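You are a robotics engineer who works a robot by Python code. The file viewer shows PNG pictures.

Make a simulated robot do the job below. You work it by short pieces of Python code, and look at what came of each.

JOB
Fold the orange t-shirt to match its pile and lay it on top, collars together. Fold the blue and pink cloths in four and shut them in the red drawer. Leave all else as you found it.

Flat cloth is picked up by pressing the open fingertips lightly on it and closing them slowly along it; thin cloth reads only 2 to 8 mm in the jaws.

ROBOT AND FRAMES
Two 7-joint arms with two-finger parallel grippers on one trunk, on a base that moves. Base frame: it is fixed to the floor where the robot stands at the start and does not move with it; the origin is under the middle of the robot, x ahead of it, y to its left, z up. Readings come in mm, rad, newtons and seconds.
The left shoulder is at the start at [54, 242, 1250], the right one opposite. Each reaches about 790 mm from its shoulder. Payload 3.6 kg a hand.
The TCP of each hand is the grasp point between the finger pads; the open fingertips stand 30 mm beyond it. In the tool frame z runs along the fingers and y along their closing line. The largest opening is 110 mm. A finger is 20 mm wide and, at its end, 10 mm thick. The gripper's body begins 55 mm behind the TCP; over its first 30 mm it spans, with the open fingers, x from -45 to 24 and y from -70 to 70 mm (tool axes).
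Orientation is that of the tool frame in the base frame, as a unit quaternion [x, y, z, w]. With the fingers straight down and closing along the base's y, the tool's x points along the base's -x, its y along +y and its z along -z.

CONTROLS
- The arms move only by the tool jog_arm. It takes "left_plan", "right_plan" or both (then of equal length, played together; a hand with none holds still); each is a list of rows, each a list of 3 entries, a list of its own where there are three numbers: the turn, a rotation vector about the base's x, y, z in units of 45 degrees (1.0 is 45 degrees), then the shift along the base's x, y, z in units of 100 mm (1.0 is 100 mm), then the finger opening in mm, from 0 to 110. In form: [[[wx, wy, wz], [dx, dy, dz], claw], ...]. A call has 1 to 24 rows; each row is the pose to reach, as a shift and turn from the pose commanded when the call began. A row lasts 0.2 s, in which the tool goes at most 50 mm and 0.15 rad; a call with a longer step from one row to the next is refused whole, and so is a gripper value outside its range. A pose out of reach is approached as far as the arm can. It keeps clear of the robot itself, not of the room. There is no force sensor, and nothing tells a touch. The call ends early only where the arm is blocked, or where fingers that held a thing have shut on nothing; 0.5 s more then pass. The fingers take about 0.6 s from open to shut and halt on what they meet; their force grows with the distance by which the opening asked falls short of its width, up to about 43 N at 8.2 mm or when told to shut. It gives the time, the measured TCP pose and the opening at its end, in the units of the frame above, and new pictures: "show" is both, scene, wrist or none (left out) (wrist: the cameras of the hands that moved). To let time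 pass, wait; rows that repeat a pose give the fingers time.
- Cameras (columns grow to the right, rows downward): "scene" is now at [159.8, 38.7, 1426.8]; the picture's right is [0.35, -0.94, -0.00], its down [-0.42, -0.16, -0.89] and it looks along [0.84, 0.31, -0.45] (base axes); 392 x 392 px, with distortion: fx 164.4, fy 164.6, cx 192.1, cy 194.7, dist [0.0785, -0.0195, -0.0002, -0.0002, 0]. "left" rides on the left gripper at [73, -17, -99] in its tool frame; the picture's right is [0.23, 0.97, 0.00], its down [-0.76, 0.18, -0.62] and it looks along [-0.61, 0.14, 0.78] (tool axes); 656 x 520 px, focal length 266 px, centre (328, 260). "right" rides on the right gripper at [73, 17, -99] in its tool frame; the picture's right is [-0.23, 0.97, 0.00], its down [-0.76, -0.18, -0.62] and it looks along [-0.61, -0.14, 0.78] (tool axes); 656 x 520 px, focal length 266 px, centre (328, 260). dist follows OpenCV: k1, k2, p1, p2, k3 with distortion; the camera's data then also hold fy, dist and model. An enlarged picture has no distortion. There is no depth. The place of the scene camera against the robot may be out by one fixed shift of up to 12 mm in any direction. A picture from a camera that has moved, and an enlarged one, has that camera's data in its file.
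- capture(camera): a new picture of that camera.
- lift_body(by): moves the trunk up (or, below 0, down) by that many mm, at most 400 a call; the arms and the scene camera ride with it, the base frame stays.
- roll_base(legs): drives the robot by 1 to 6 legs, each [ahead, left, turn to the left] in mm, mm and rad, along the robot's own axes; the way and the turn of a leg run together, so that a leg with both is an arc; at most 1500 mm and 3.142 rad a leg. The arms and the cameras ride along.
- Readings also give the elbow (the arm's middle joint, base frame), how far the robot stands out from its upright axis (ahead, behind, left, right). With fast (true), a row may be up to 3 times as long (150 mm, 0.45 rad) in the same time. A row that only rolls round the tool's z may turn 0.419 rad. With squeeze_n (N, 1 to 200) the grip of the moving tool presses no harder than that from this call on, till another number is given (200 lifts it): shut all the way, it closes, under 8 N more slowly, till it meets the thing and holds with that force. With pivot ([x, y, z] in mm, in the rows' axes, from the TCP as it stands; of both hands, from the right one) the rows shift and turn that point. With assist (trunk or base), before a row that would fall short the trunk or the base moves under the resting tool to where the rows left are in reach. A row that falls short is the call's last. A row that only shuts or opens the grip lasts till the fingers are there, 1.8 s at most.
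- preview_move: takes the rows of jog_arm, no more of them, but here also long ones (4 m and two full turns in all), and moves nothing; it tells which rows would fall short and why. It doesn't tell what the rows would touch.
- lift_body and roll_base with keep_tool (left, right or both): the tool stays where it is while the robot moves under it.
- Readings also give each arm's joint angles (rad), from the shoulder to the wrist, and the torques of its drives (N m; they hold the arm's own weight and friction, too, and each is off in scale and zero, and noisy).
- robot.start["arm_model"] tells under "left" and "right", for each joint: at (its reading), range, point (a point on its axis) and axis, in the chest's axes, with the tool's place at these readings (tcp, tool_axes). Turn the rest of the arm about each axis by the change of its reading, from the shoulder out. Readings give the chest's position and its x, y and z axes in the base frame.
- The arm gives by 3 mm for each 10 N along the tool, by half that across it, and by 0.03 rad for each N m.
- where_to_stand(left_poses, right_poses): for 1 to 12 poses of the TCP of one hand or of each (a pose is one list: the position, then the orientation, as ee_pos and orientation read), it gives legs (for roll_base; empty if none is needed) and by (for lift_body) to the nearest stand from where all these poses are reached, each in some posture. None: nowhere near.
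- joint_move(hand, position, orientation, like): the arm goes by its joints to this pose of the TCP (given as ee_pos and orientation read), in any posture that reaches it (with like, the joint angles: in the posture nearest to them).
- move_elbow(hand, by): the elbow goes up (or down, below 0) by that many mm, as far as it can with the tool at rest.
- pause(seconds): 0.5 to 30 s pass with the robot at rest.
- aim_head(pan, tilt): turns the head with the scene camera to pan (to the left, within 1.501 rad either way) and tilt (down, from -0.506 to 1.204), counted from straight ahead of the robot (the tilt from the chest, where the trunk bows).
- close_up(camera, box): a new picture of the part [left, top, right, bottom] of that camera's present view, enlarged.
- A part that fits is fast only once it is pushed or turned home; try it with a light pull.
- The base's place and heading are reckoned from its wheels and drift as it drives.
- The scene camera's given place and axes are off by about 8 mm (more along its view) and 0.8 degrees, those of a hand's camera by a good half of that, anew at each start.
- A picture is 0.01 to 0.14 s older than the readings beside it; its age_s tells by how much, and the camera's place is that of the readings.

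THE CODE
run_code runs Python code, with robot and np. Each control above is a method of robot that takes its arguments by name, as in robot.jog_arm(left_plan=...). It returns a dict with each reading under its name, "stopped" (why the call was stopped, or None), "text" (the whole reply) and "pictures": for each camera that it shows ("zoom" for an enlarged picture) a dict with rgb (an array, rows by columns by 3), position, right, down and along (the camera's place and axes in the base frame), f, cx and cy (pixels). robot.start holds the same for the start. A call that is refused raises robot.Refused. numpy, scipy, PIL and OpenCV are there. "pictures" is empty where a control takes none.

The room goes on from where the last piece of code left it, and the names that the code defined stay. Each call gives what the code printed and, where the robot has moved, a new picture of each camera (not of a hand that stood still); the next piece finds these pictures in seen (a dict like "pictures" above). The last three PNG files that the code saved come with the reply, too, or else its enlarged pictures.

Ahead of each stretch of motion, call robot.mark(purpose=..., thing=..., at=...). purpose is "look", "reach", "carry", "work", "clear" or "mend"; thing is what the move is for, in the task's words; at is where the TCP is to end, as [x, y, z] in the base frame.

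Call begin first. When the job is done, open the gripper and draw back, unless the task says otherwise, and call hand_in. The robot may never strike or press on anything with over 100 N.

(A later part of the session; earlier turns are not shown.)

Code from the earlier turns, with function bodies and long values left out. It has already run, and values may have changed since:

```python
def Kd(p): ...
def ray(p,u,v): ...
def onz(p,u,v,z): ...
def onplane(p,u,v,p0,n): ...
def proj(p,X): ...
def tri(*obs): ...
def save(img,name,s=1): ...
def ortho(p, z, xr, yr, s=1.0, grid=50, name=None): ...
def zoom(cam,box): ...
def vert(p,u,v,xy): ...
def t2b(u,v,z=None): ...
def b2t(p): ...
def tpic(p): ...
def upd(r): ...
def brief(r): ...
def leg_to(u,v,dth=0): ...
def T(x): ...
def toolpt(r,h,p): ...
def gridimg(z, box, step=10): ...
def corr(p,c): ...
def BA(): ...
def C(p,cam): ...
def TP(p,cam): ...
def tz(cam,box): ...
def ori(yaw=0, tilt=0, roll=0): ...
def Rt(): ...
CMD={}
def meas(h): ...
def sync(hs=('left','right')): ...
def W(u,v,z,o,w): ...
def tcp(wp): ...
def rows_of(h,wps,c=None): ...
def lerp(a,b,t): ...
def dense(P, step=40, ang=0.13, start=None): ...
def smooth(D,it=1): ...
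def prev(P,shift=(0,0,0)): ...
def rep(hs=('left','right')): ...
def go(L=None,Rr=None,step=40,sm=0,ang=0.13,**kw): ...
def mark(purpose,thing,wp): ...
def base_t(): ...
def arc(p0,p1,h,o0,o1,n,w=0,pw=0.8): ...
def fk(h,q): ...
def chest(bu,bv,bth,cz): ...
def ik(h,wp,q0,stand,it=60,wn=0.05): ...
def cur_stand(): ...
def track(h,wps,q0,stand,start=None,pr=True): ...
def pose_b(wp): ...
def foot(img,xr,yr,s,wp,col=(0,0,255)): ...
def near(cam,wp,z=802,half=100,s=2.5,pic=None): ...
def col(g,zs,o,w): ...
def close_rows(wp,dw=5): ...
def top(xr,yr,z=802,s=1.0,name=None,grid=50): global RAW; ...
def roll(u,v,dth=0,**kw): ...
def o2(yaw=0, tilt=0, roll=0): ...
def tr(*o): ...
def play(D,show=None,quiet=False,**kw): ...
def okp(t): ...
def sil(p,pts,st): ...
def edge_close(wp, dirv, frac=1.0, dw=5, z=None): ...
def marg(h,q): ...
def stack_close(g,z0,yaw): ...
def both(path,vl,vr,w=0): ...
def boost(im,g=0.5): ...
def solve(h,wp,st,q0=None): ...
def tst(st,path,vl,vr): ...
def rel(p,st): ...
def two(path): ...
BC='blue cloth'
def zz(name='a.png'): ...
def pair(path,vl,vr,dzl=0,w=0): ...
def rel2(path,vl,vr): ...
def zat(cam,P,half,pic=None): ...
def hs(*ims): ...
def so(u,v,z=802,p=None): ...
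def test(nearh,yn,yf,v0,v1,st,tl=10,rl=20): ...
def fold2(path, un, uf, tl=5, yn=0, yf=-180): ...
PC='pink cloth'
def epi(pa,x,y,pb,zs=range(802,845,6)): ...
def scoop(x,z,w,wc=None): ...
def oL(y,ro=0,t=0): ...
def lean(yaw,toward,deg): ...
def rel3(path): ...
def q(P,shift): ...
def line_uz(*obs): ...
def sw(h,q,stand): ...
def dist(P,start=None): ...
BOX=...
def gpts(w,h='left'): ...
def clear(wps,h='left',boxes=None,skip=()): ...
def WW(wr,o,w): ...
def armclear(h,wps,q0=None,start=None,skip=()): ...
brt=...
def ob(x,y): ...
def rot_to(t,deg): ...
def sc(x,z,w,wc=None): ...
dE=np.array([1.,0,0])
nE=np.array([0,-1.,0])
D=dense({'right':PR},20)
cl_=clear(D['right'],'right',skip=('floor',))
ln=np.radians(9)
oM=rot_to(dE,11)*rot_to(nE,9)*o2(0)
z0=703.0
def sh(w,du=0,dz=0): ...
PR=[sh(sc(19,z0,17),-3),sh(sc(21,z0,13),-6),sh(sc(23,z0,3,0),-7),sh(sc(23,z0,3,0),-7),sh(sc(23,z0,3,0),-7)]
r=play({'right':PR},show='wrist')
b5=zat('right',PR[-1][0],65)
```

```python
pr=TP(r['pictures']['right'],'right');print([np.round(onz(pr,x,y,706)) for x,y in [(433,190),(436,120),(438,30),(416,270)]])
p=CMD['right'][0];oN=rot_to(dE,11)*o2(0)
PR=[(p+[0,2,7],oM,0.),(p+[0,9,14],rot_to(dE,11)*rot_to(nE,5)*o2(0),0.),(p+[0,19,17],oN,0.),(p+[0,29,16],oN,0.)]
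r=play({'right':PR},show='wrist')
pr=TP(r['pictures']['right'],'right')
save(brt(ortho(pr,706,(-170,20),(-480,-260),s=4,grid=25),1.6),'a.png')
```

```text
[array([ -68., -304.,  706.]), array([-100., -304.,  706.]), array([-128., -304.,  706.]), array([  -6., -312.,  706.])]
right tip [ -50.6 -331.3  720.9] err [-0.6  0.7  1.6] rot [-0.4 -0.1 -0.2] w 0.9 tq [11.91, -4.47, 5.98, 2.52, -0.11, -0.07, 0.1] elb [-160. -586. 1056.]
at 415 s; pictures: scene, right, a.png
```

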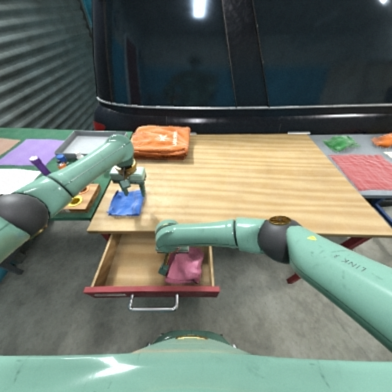

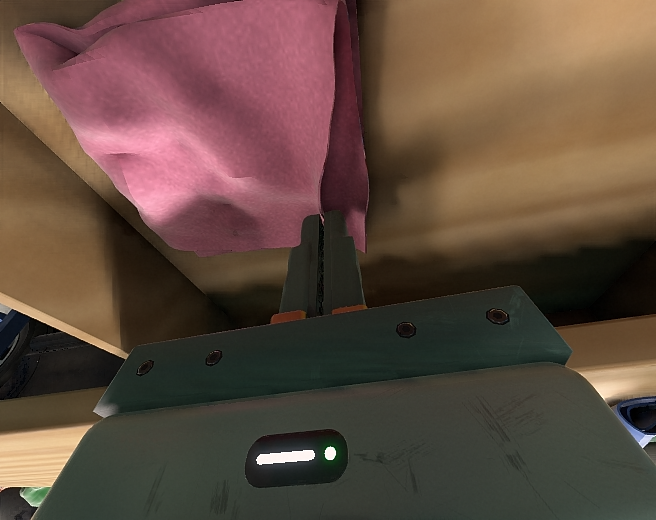

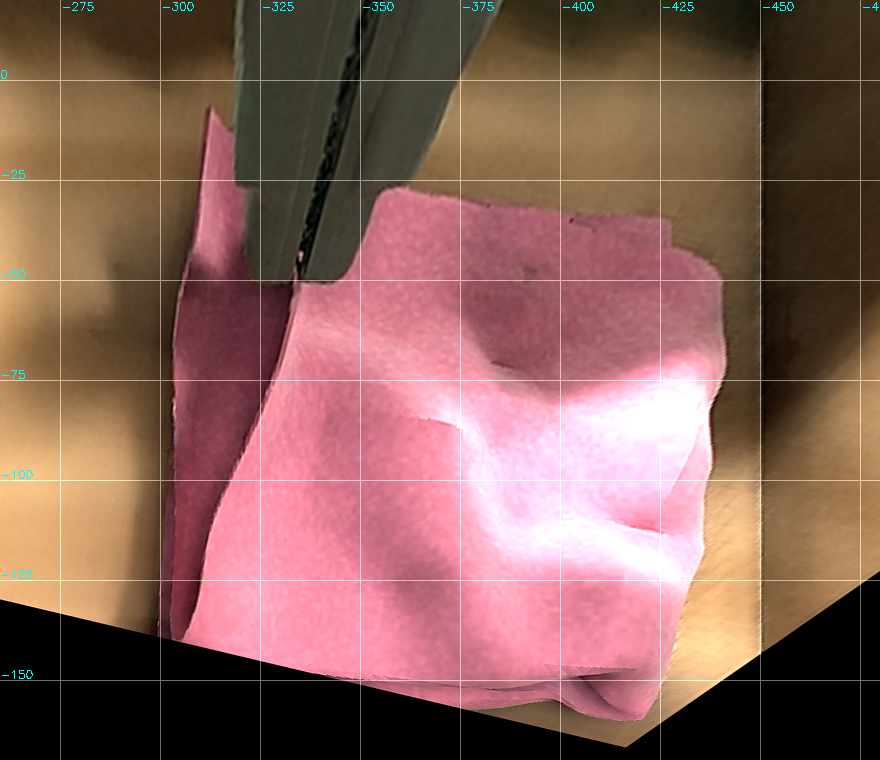

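```python
p=CMD['right'][0]
PR=[(p+[1,8,-1],oN,0.),(p+[2,16,-4],oN,0.),(p+[3,24,-8],oN,0.)]
print(clear(PR,'right',skip=('floor',)))
r=play({'right':PR},show='wrist')
pr=TP(r['pictures']['right'],'right')
save(brt(ortho(pr,706,(-170,20),(-480,-260),s=4,grid=25),1.6),'a.png')
```

```text
(19, 'table', 2)
right tip [ -47.4 -307.8  712.2] err [-0.4  0.1  1. ] rot [-0.4  0.  -0.3] w 0.9 tq [11.92, -6.34, 5.23, 1.98, -0.18, 0.05, -0.03] elb [-172. -555. 1053.]
at 419 s; pictures: scene, right, a.png
```

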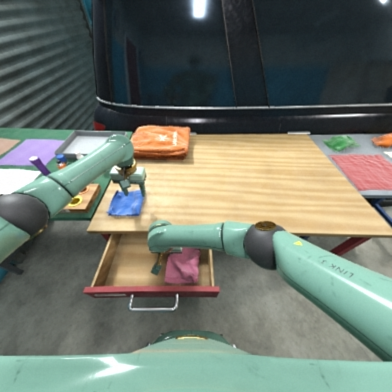

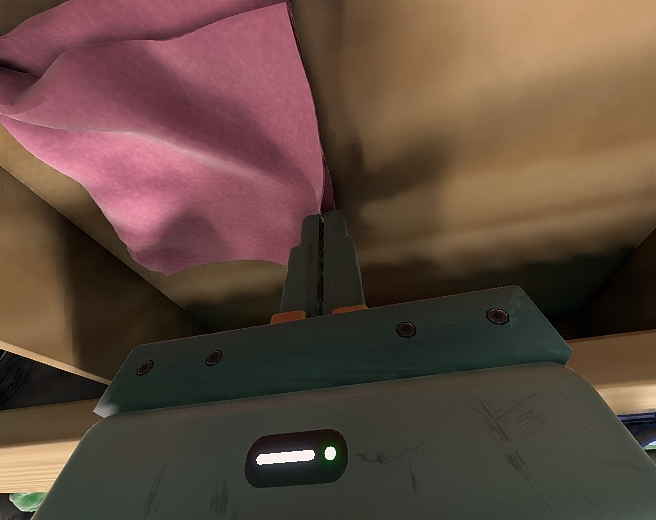

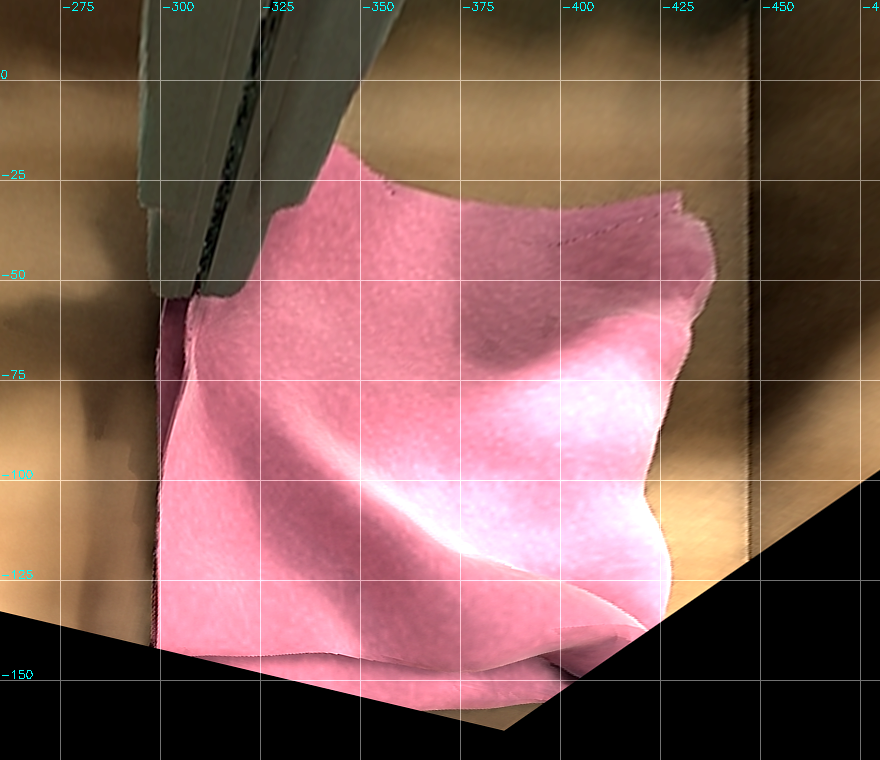

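```python
p=CMD['right'][0]
PR=[(p+[0,1,-4],oN,0.),(p+[0,1,-3],oN,14.),(p+[-2,1,6],oN,16.),(p+[-10,-4,35],oN,20.),W(-78,-345,785,o2(0,8),26),W(-92,-395,825,o2(0,3),30)]
D=dense({'right':PR},40);print(clear(D['right'],'right',skip=('floor',)))
mark('clear',PC,PR[-1])
r=play(D,show='wrist')
b=zat('right',(-90,-360,700),130);d2=zat('scene',(-88,-360,710),36)
save(hs(brt(ortho(b,706,(-190,10),(-470,-250),s=3.5,grid=25),1.4),d2['rgb']),'a.png')
```

```text
(19, 'table', 0)
right tip [ -92.4 -394.3  826.5] err [-0.4  0.7  1.5] rot [-0.3 -0.3  0.3] w 29.9 tq [13.07, -1.75, 6.83, 1.88, 0.12, -0.11, 0.01] elb [-124. -676. 1109.]
at 422 s; pictures: scene, right, a.png
```

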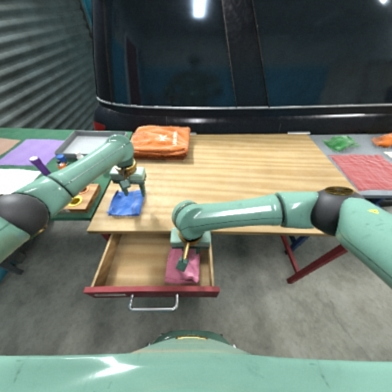

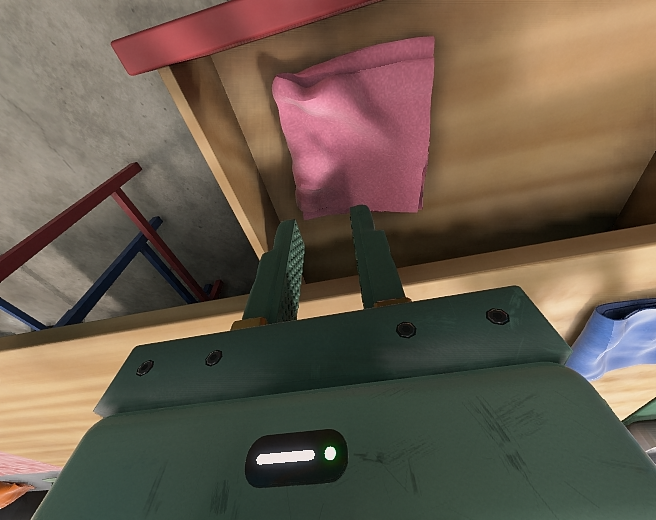

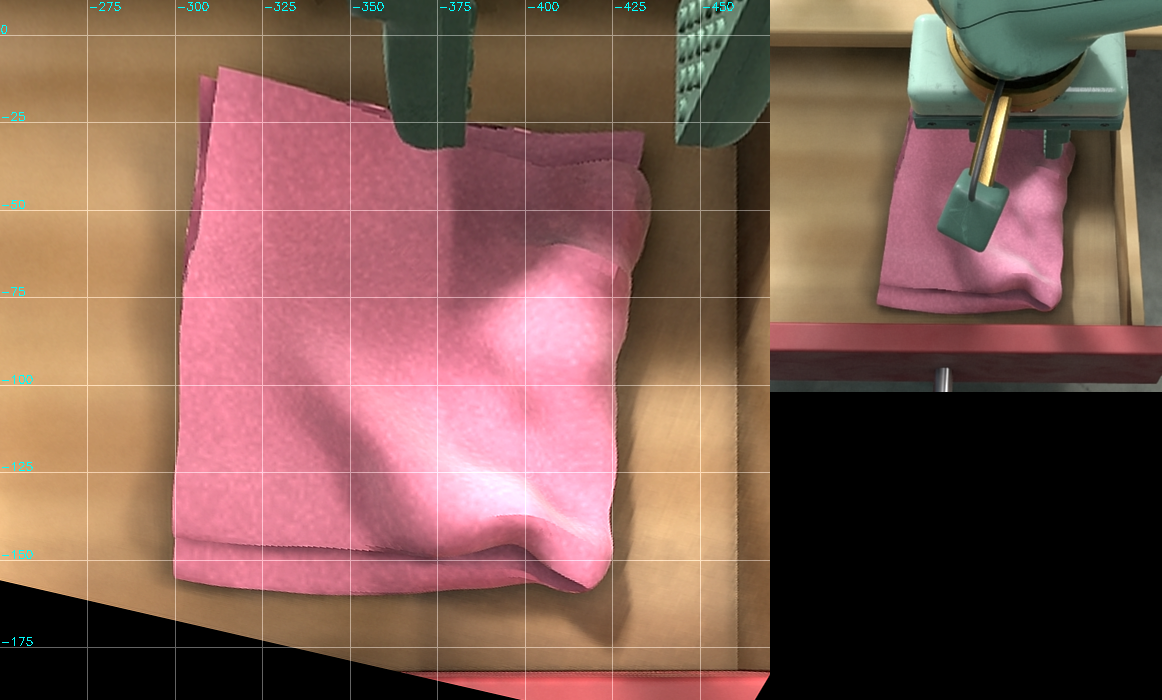

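```python
a=zat('left',(130,-115,810),135); a2=zat('left',(130,-60,812),90); d2=zat('scene',(130,-115,810),22)
save(hs(a['rgb'],a2['rgb']),'a.png',1.4)
save(hs(ortho(a,808,(40,230),(-220,-20),s=3.5,grid=25),ortho(d2,808,(40,230),(-220,-20),s=3.5,grid=25)),'b.png')
rr=zat('right',(100,-120,810),60);save(rr['rgb'],'c.png')
```

```text
at 422 s; pictures: a.png, b.png, c.png
```

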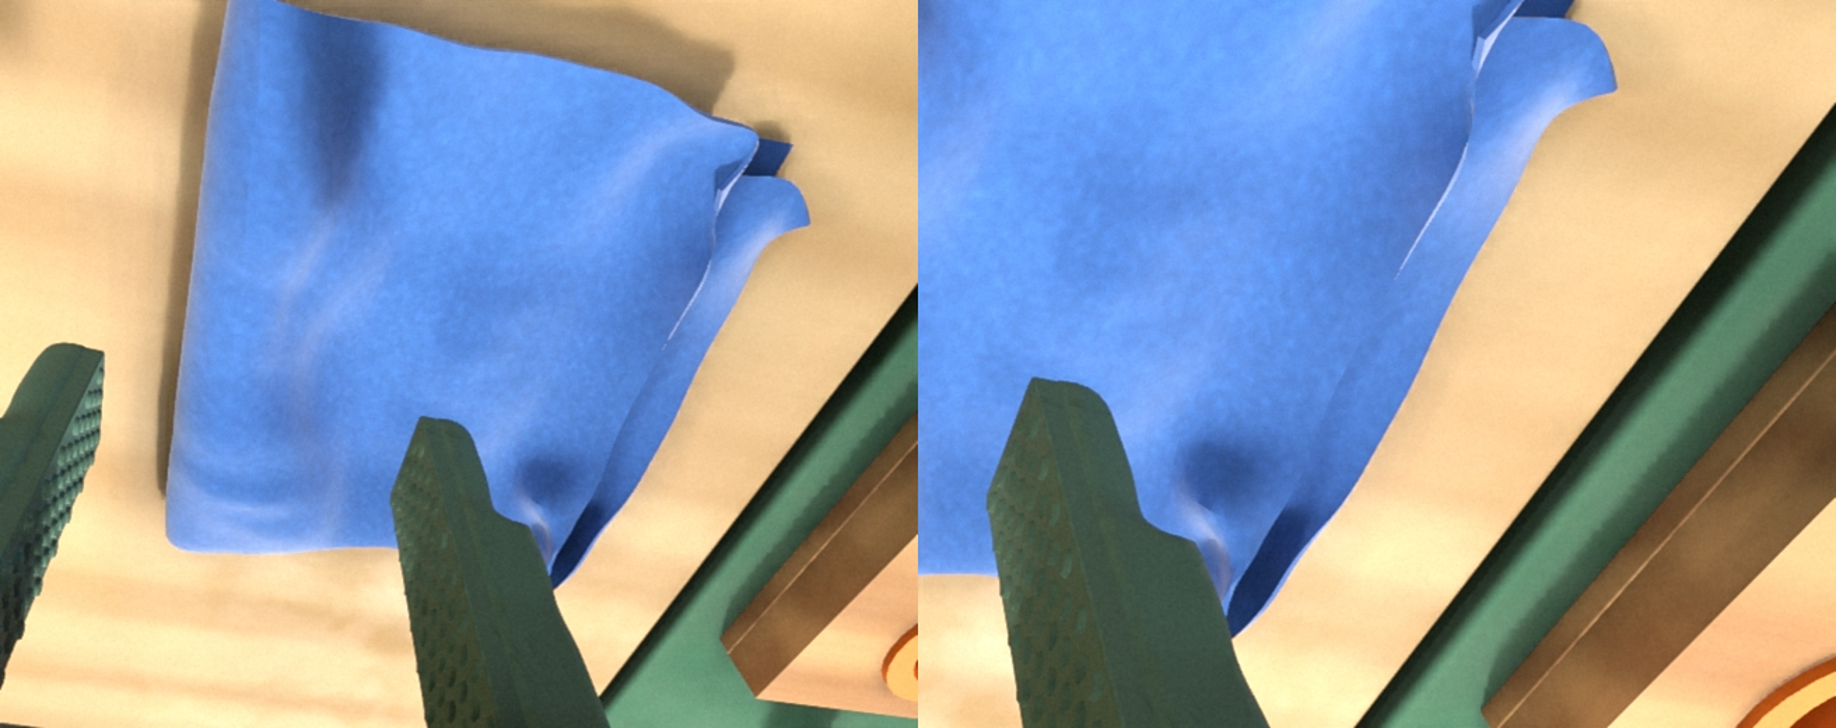

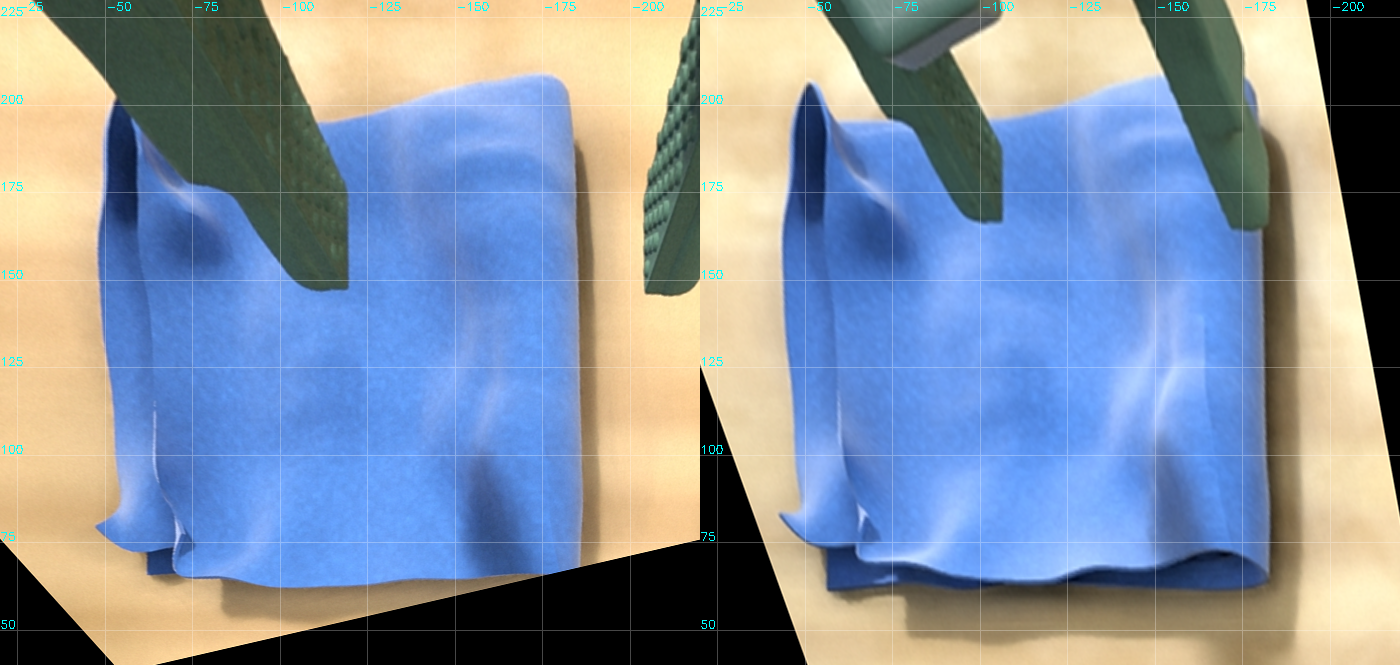

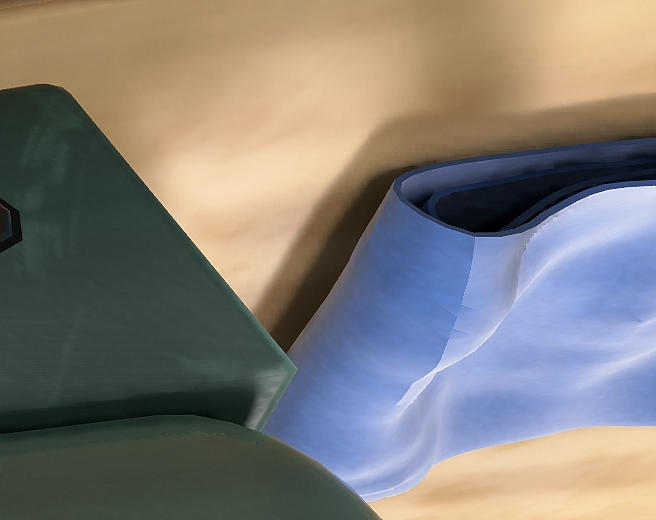

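```python
og=o2(0,0,2); g=W(131,-172,799.3,og,46)
L=[W(130,-171,835,og,48),W(131,-172,812,og,46),W(131,-172,803,og,46),g]
Rr=[W(-120,-430,830,o2(30,2),20),W(-160,-455,830,o2(60,2),12),W(-190,-462,830,o2(80,2),6),W(-205,-465,830,o2(90,2),0)]
push=[W(-236,-455,810,o2(90,3),0),W(-232,-450,730,o2(90,5),0),W(-210,-450,722,o2(90,8),0),W(-120,-450,720,o2(90,25),0),W(-5,-450,720,o2(90,45),0),W(-50,-460,750,o2(90,40),40)]
print(q({'right':Rr+push},(0,0,0)))
print(clear(dense({'right':Rr+push[:2]},20)['right'],'right'),clear(dense({'right':push[2:]},20,start={'right':push[1]})['right'],'right',boxes={'table':BOX['table']}))
```

```text
right hand would fall short: row 5 (row 5: the arm would meet the robot's body; short by 7.0 mm and 0.0 rad; another posture of the arm reaches the last pose; with assist the robot looks for a place from which the rows are in reach)
(16, 'front', 21) (22, 'table', 13)
at 422 s; pictures: scene
```

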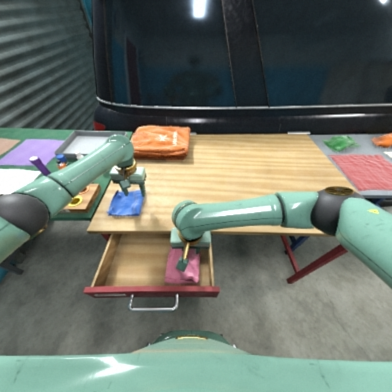

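```python
Rr=[W(-110,-415,830,o2(20,2,3),20),W(-135,-440,830,o2(45,1,7),12),W(-155,-455,830,o2(65,0,11),6),W(-170,-462,830,o2(80,0,14),0)]
D=dense({'left':L,'right':Rr},40); 
if okp(prev(D)):
    mark('reach',BC,g)
    r=play(D)
    # shut with the inner finger still; the hand leads the jaws by a row
    ws=[42,38,34,30,26,22,18,14,0,0,0];cs=[4,6,8,10,12,14,16.5,20,21.5,21.5,21.5]
    L2=[W(131,-172+c_,799.5,og,w_) for w_,c_ in zip(ws,cs)]
    L2+=[W(131,-148,816,og,0),W(131,-139,840,o2(0),0)]
    mark('carry',BC,W(-88,-225,708,o2(0,0,12),0))
    r=play({'left':L2},show='wrist')
    a=zat('left',L2[-1][0],130); d2=zat('scene',(130,-120,820),22)
    save(hs(a['rgb'],d2['rgb']),'a.png',1.6)
```

```text
every row is in reach
left tip [ 131.1 -172.   801. ] err [0.1 0.  1.7] rot [ 0.3 -0.1  0.2] w 47.6 tq [18.81, -0.25, 3.93, 1.79, -0.04, 0.04, 0.0] elb [-139.  -99. 1087.]
right tip [-170.5 -461.8  831.5] err [-0.5  0.2  1.5] rot [ 0.3 -0.4  0.1] w 0.0 tq [9.78, 0.86, 6.63, 3.31, -0.04, 0.26, 0.05] elb [-173. -799. 1104.]
left tip [ 130.8 -139.3  840.3] err [-0.2 -0.3  0.3] rot [ 0.1 -0.1  0.1] w 8.7 tq [19.75, 0.76, 4.79, 2.0, -0.12, 0.03, -0.08] elb [-147.  -60. 1095.]
at 428 s; pictures: scene, right, left, a.png
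```

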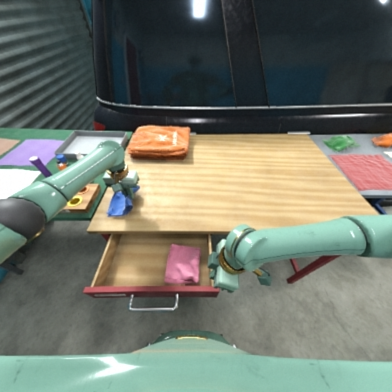

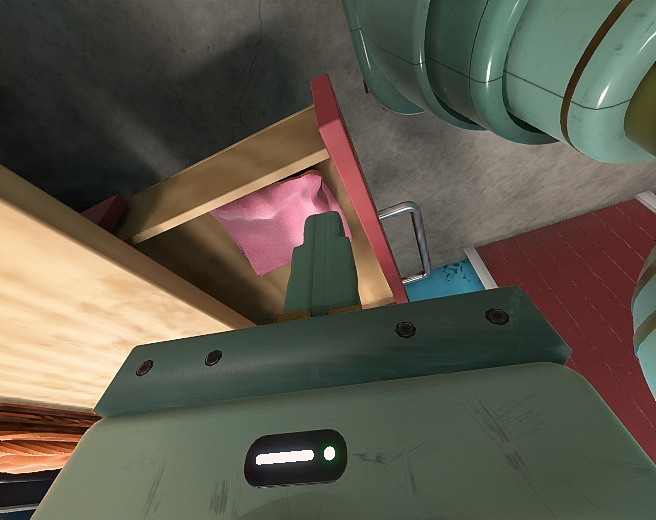

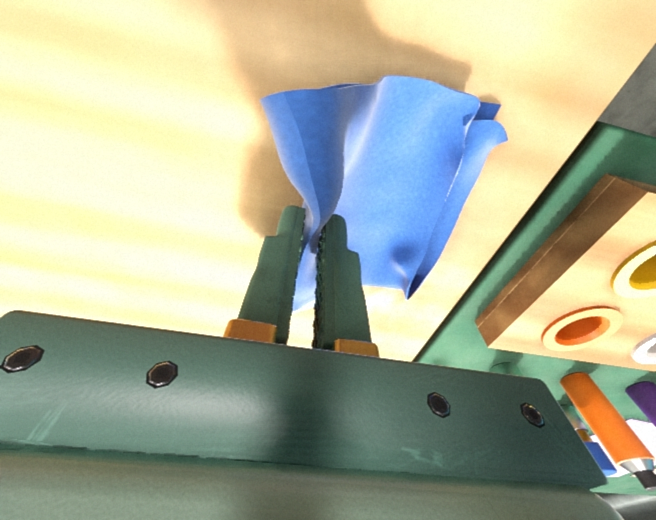

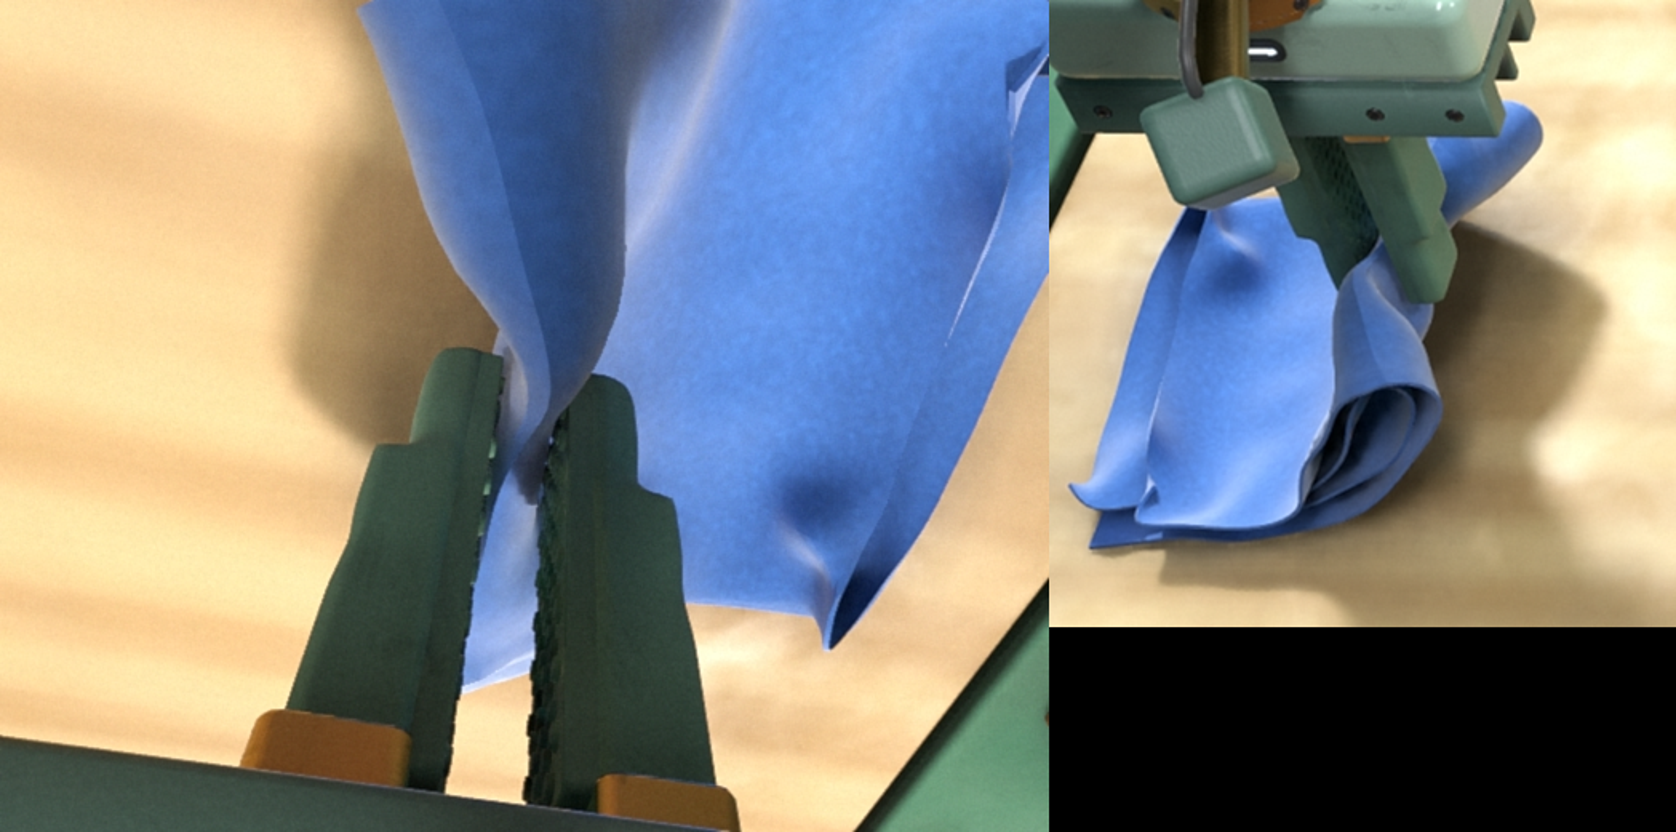

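```python
PL=[W(131,-122,868,o2(0),0),W(128,-112,915,o2(0),0),W(105,-118,945,o2(0),0),W(20,-132,948,o2(0),0),W(-65,-140,940,o2(0),0),W(-90,-142,905,o2(0),0),W(-90,-142,860,o2(0),0),W(-90,-142,826,o2(0),0)]
D=smooth(dense({'left':PL},21));print(len(D['left']))
if okp(prev({'left':PL})):
    r=play(D,show='wrist')
    d2=zat('scene',(-90,-150,760),40); a=zat('right',(-90,-150,760),70)
    save(hs(d2['rgb'],a['rgb']),'a.png',1.7)
```

```text
25
every row is in reach
left tip [ -89.7 -142.1  825.5] err [ 0.3 -0.1 -0.5] rot [-0.1 -0.1  0.2] w 8.7 tq [11.18, 5.14, 6.57, 2.62, -0.14, 0.09, -0.07] elb [-278.   76. 1080.]
at 434 s; pictures: scene, left, a.png
```

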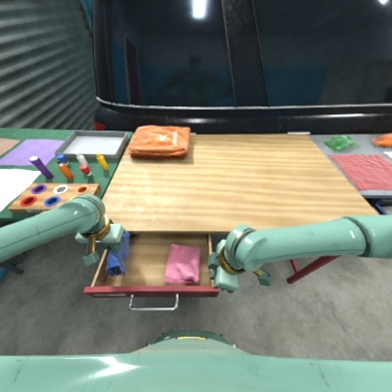

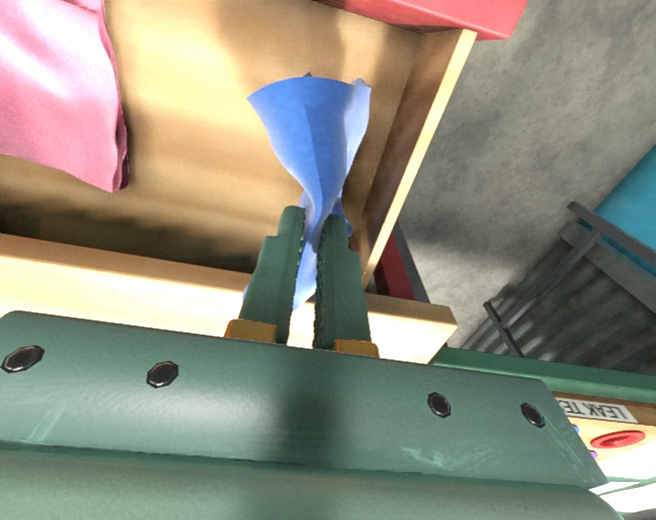

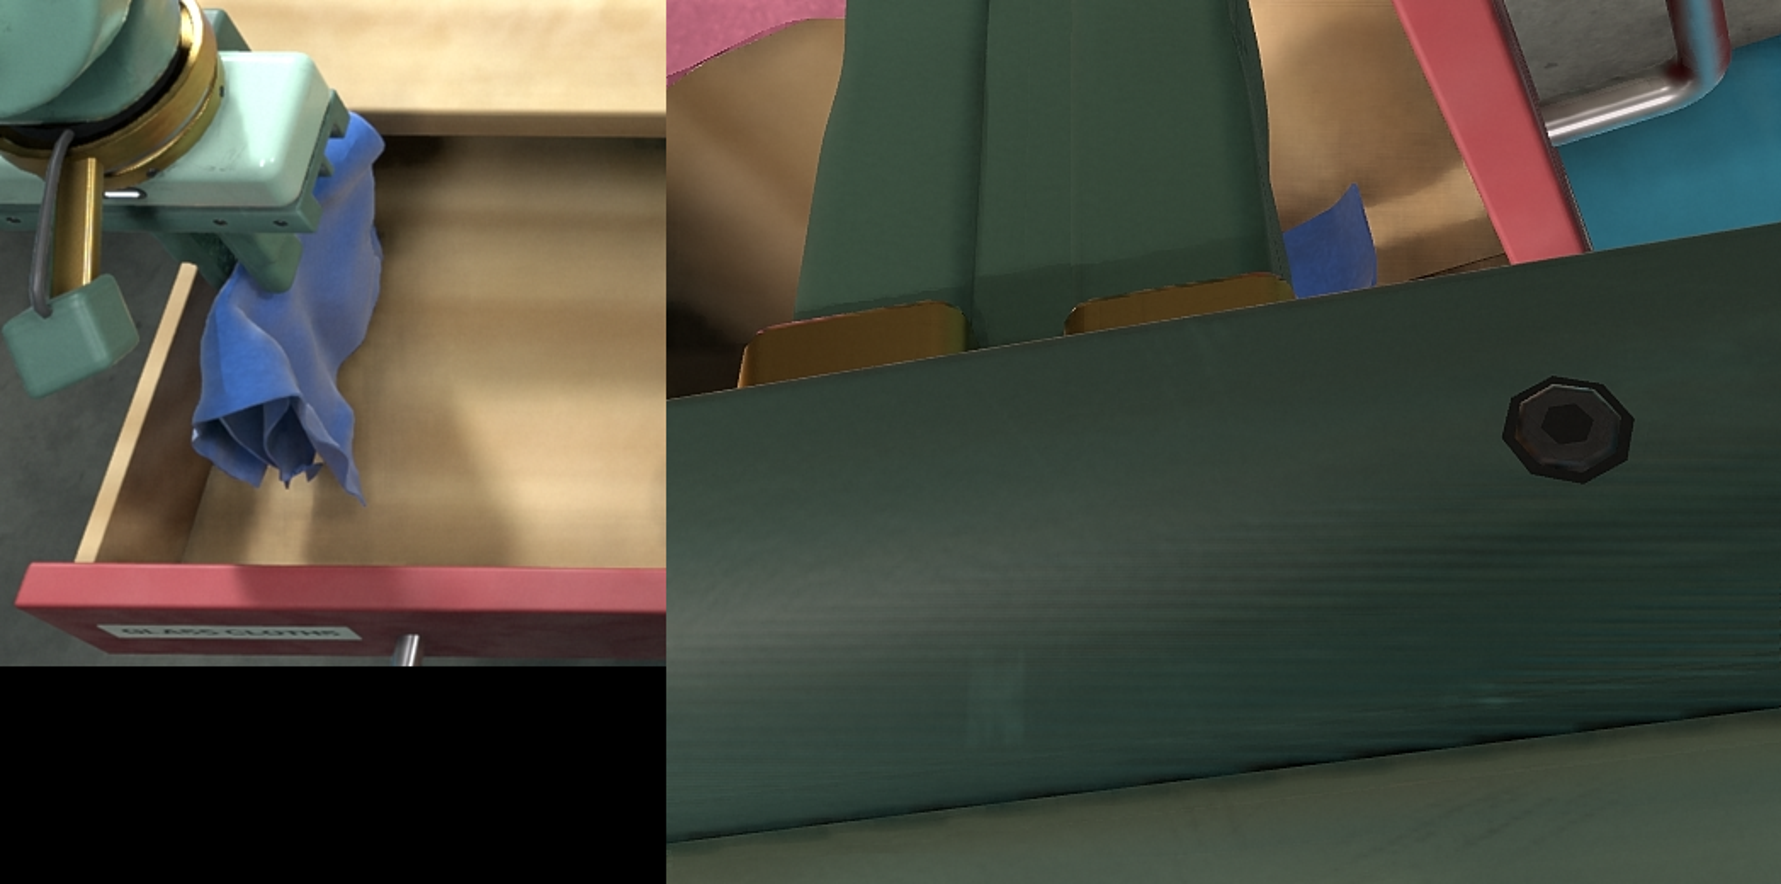

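```python
pl=TP(seen['left'],'left')
tr((d2,365/1.7,505/1.7),(a,(1354-666.4)/1.7,184/1.7))
tr((d2,287/1.7,488/1.7),(pl,309,72))
Z=tz('left',[230,50,400,200]);d3=zat('scene',(-135,-145,750),18);save(hs(Z['rgb'],d3['rgb']),'a.png',1.7)
```

```text
[-141.6 -160.1  700.3] [0.3, 0.3]
[-152.4 -156.   776. ] [4.0, 4.0]
at 434 s; pictures: a.png
```

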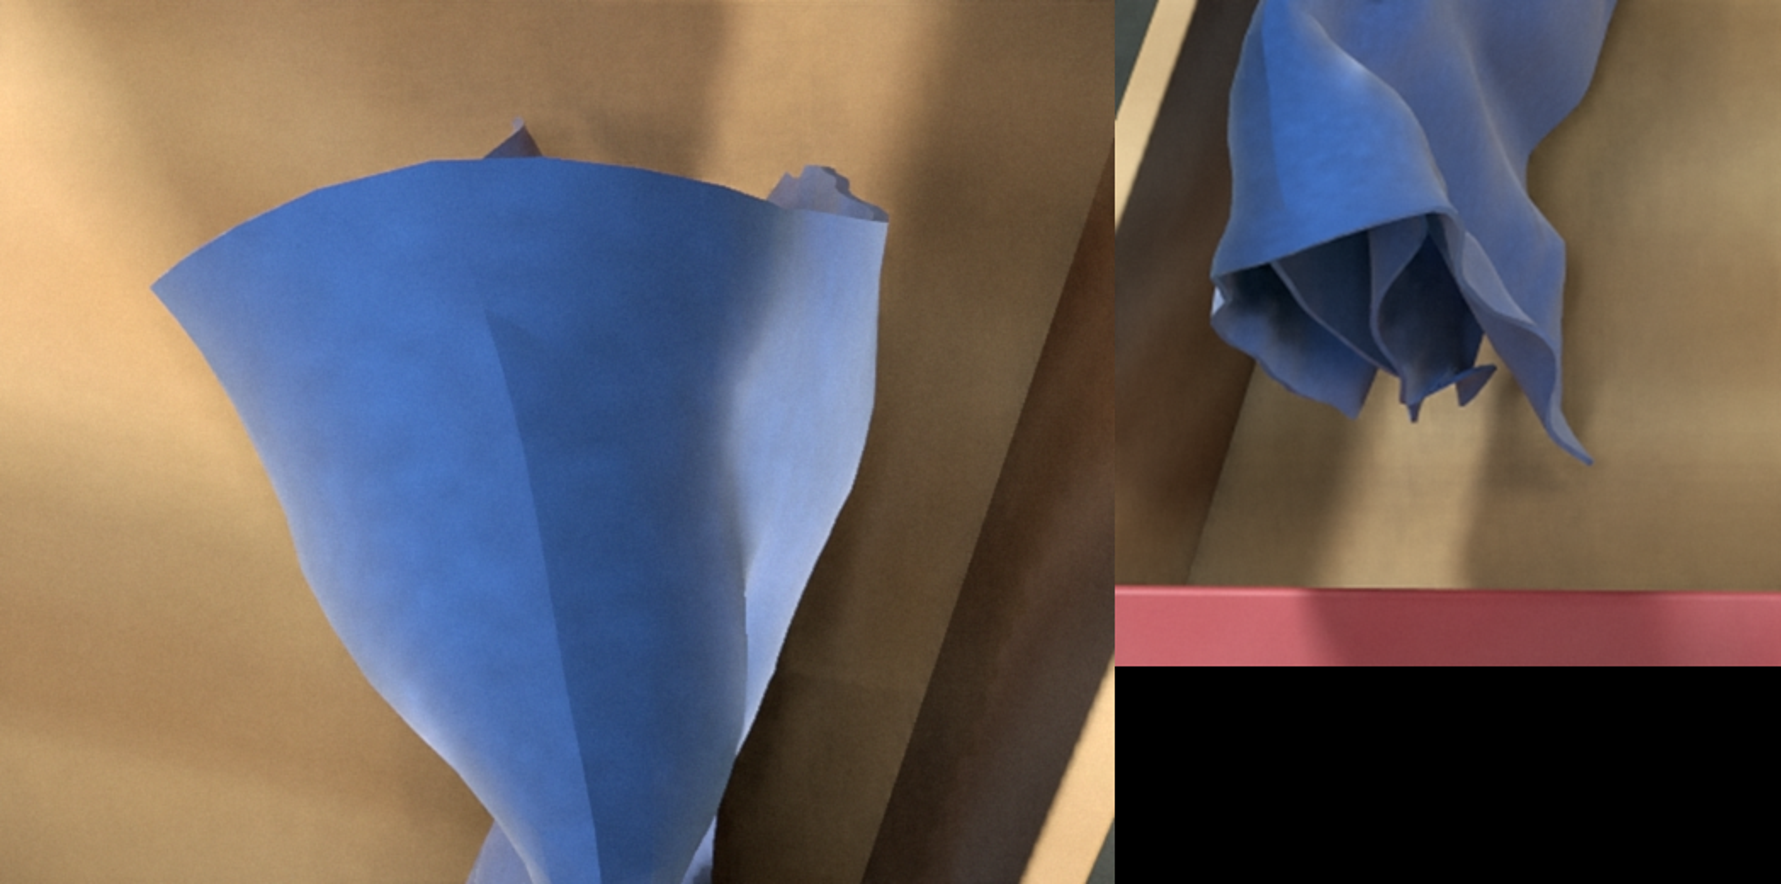

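```python
PL=[W(-90,-146,821,o2(0,0,4),0),W(-90,-174,807,o2(0,0,9),0),W(-90,-201,781,o2(0,0,13),0),W(-90,-223,753,o2(0,0,16),0),W(-90,-242,728,o2(0,0,18),0),W(-90,-253,714,o2(0,0,20),0)]
D=dense({'left':PL},13);print(len(D['left']),clear(D['left'],'left',skip=('floor',)))
if okp(prev(D)):
    r=play(D,show='wrist')
    pl=TP(r['pictures']['left'],'left');d2=zat('scene',(-90,-205,710),36)
    save(hs(ortho(pl,704,(-190,10),(-320,-80),s=3.2,grid=25),d2['rgb']),'a.png',1.3)
```

```text
16 (43, 'front', 15)
every row is in reach
left tip [ -90.  -253.2  714.6] err [-0.  -0.2  0.6] rot [ 0.1 -0.4  0.1] w 3.2 tq [12.72, -1.47, 4.35, 2.53, -0.31, -0.44, 0.04] elb [-221.  -82. 1000.]
at 437 s; pictures: scene, left, a.png
```

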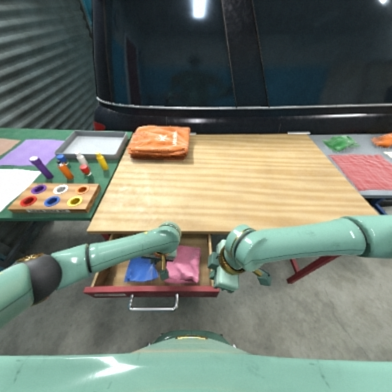

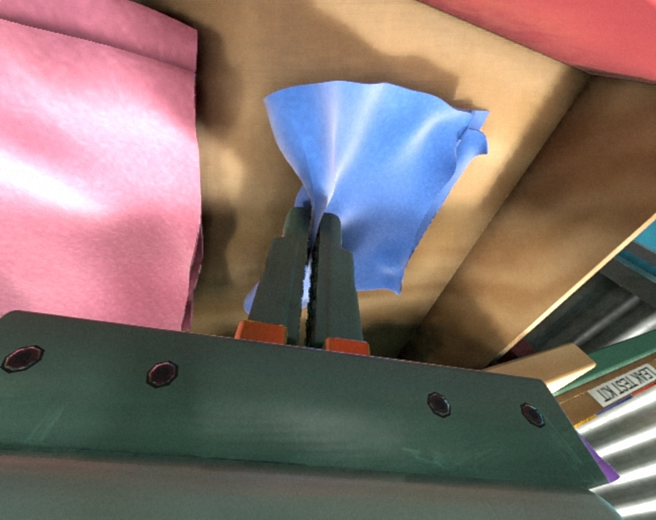

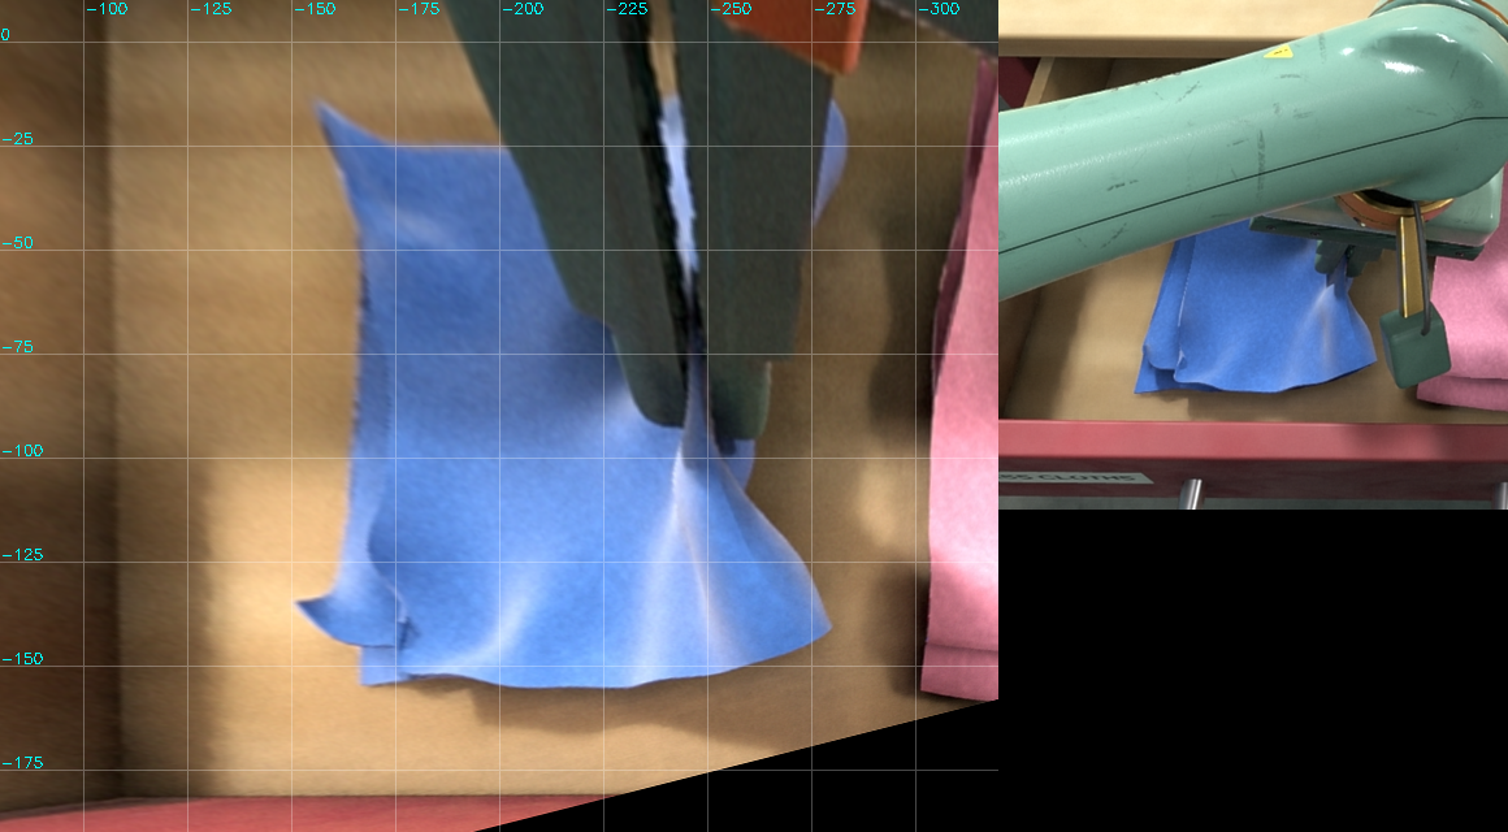

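```python
PL=[W(-90,-256,708,o2(0,0,20),0),W(-90,-257,710,o2(0,0,20),16),W(-90,-261,712,o2(0,0,20),20),W(-90,-270,716,o2(0,0,19),20),W(-90,-280,724,o2(0,0,17),20),W(-90,-287,738,o2(0,0,13),20),W(-90,-280,765,o2(0,0,8),24),W(-90,-255,800,o2(0,0,3),30),W(-88,-225,835,o2(0,0,0),40)]
print(clear(PL,'left',skip=('floor',)))
if okp(prev({'left':PL})):
    mark('clear',BC,PL[-1])
    r=play({'left':PL},show='wrist')
    a=zat('left',(-90,-260,705),190);d2=zat('scene',(-90,-275,710),48)
    save(hs(ortho(a,706,(-190,10),(-460,-120),s=3.2,grid=25),d2['rgb']),'a.png',1.2)
```

```text
(37, 'front', 0)
every row is in reach
left tip [ -88.3 -224.8  834.6] err [-0.3  0.2 -0.4] rot [ 0.1 -0.1  0.1] w 40.0 tq [13.37, 1.45, 5.9, 1.95, -0.15, -0.11, 0.06] elb [-236.   24. 1052.]
at 440 s; pictures: scene, left, a.png
```

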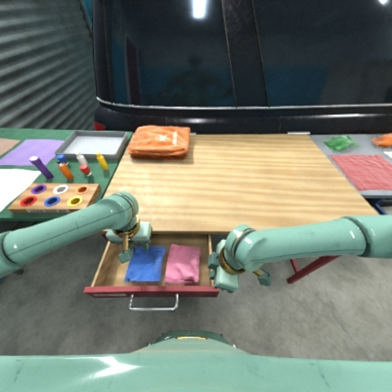

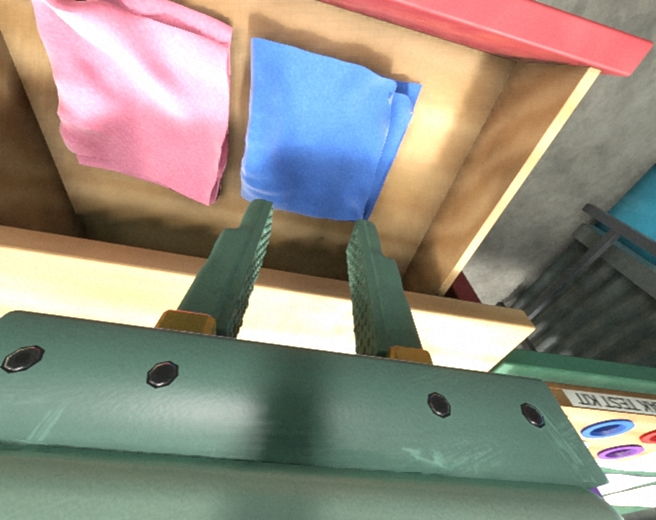

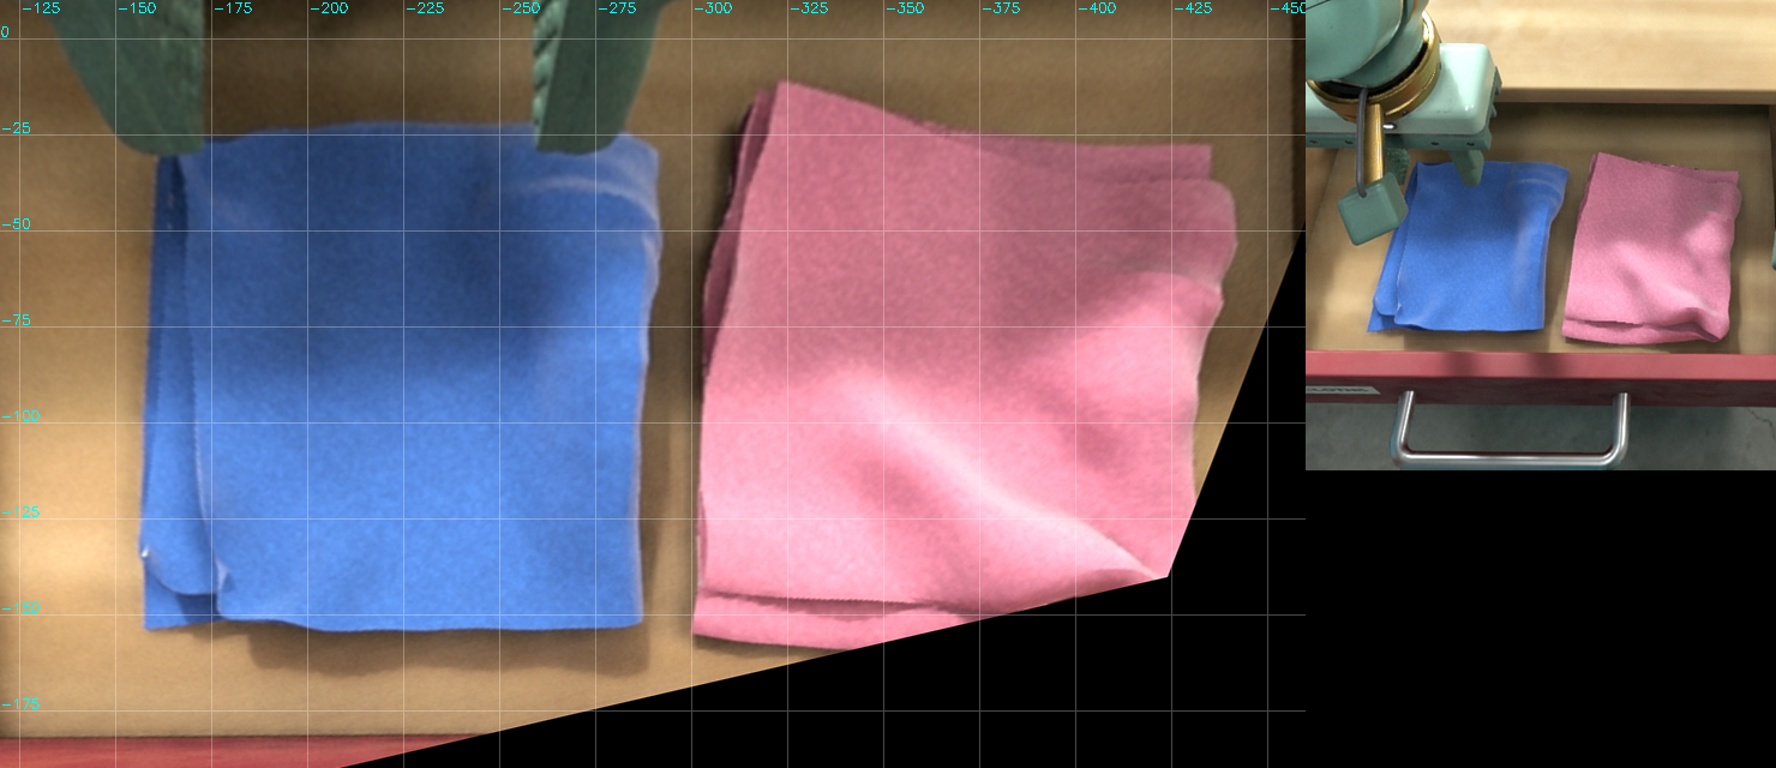

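```python
def oP_(t,ro): return oL(90,ro,t)
for ro in (16,22,28):
  for v_ in (-420,-440):
    pre=[W(-212,v_-12,818,oP_(0,ro),0),W(-228,v_-4,790,oP_(2,ro),0),W(-228,v_,735,oP_(5,ro),0),W(-218,v_,722,oP_(8,ro),0)]
    push=[W(-120,v_,720,oP_(27,ro*0.8),0),W(-5,v_,720,oP_(45,ro*0.6),0),W(-50,v_-10,750,oP_(40,ro*0.6),40)]
    print(ro,v_,q({'right':pre+push},(0,0,0))[:120],clear(dense({'right':pre[:3]},15)['right'],'right'),clear(dense({'right':push},20,start={'right':pre[-1]})['right'],'right',boxes={'table':BOX['table']}))
Z=tz('scene',[120,115,200,170]);save(Z['rgb'],'a.png',2.5)
```

```text
16 -420 every row is in reach (11, 'front', 10) (21, 'table', 11)
16 -440 every row is in reach (11, 'front', 9) (21, 'table', 11)
22 -420 every row is in reach (11, 'front', 9) (21, 'table', 11)
22 -440 every row is in reach (11, 'front', 8) (21, 'table', 11)
28 -420 every row is in reach (11, 'front', 10) (20, 'table', 11)
28 -440 every row is in reach (11, 'front', 9) (20, 'table', 11)
at 440 s; pictures: scene, a.png
```

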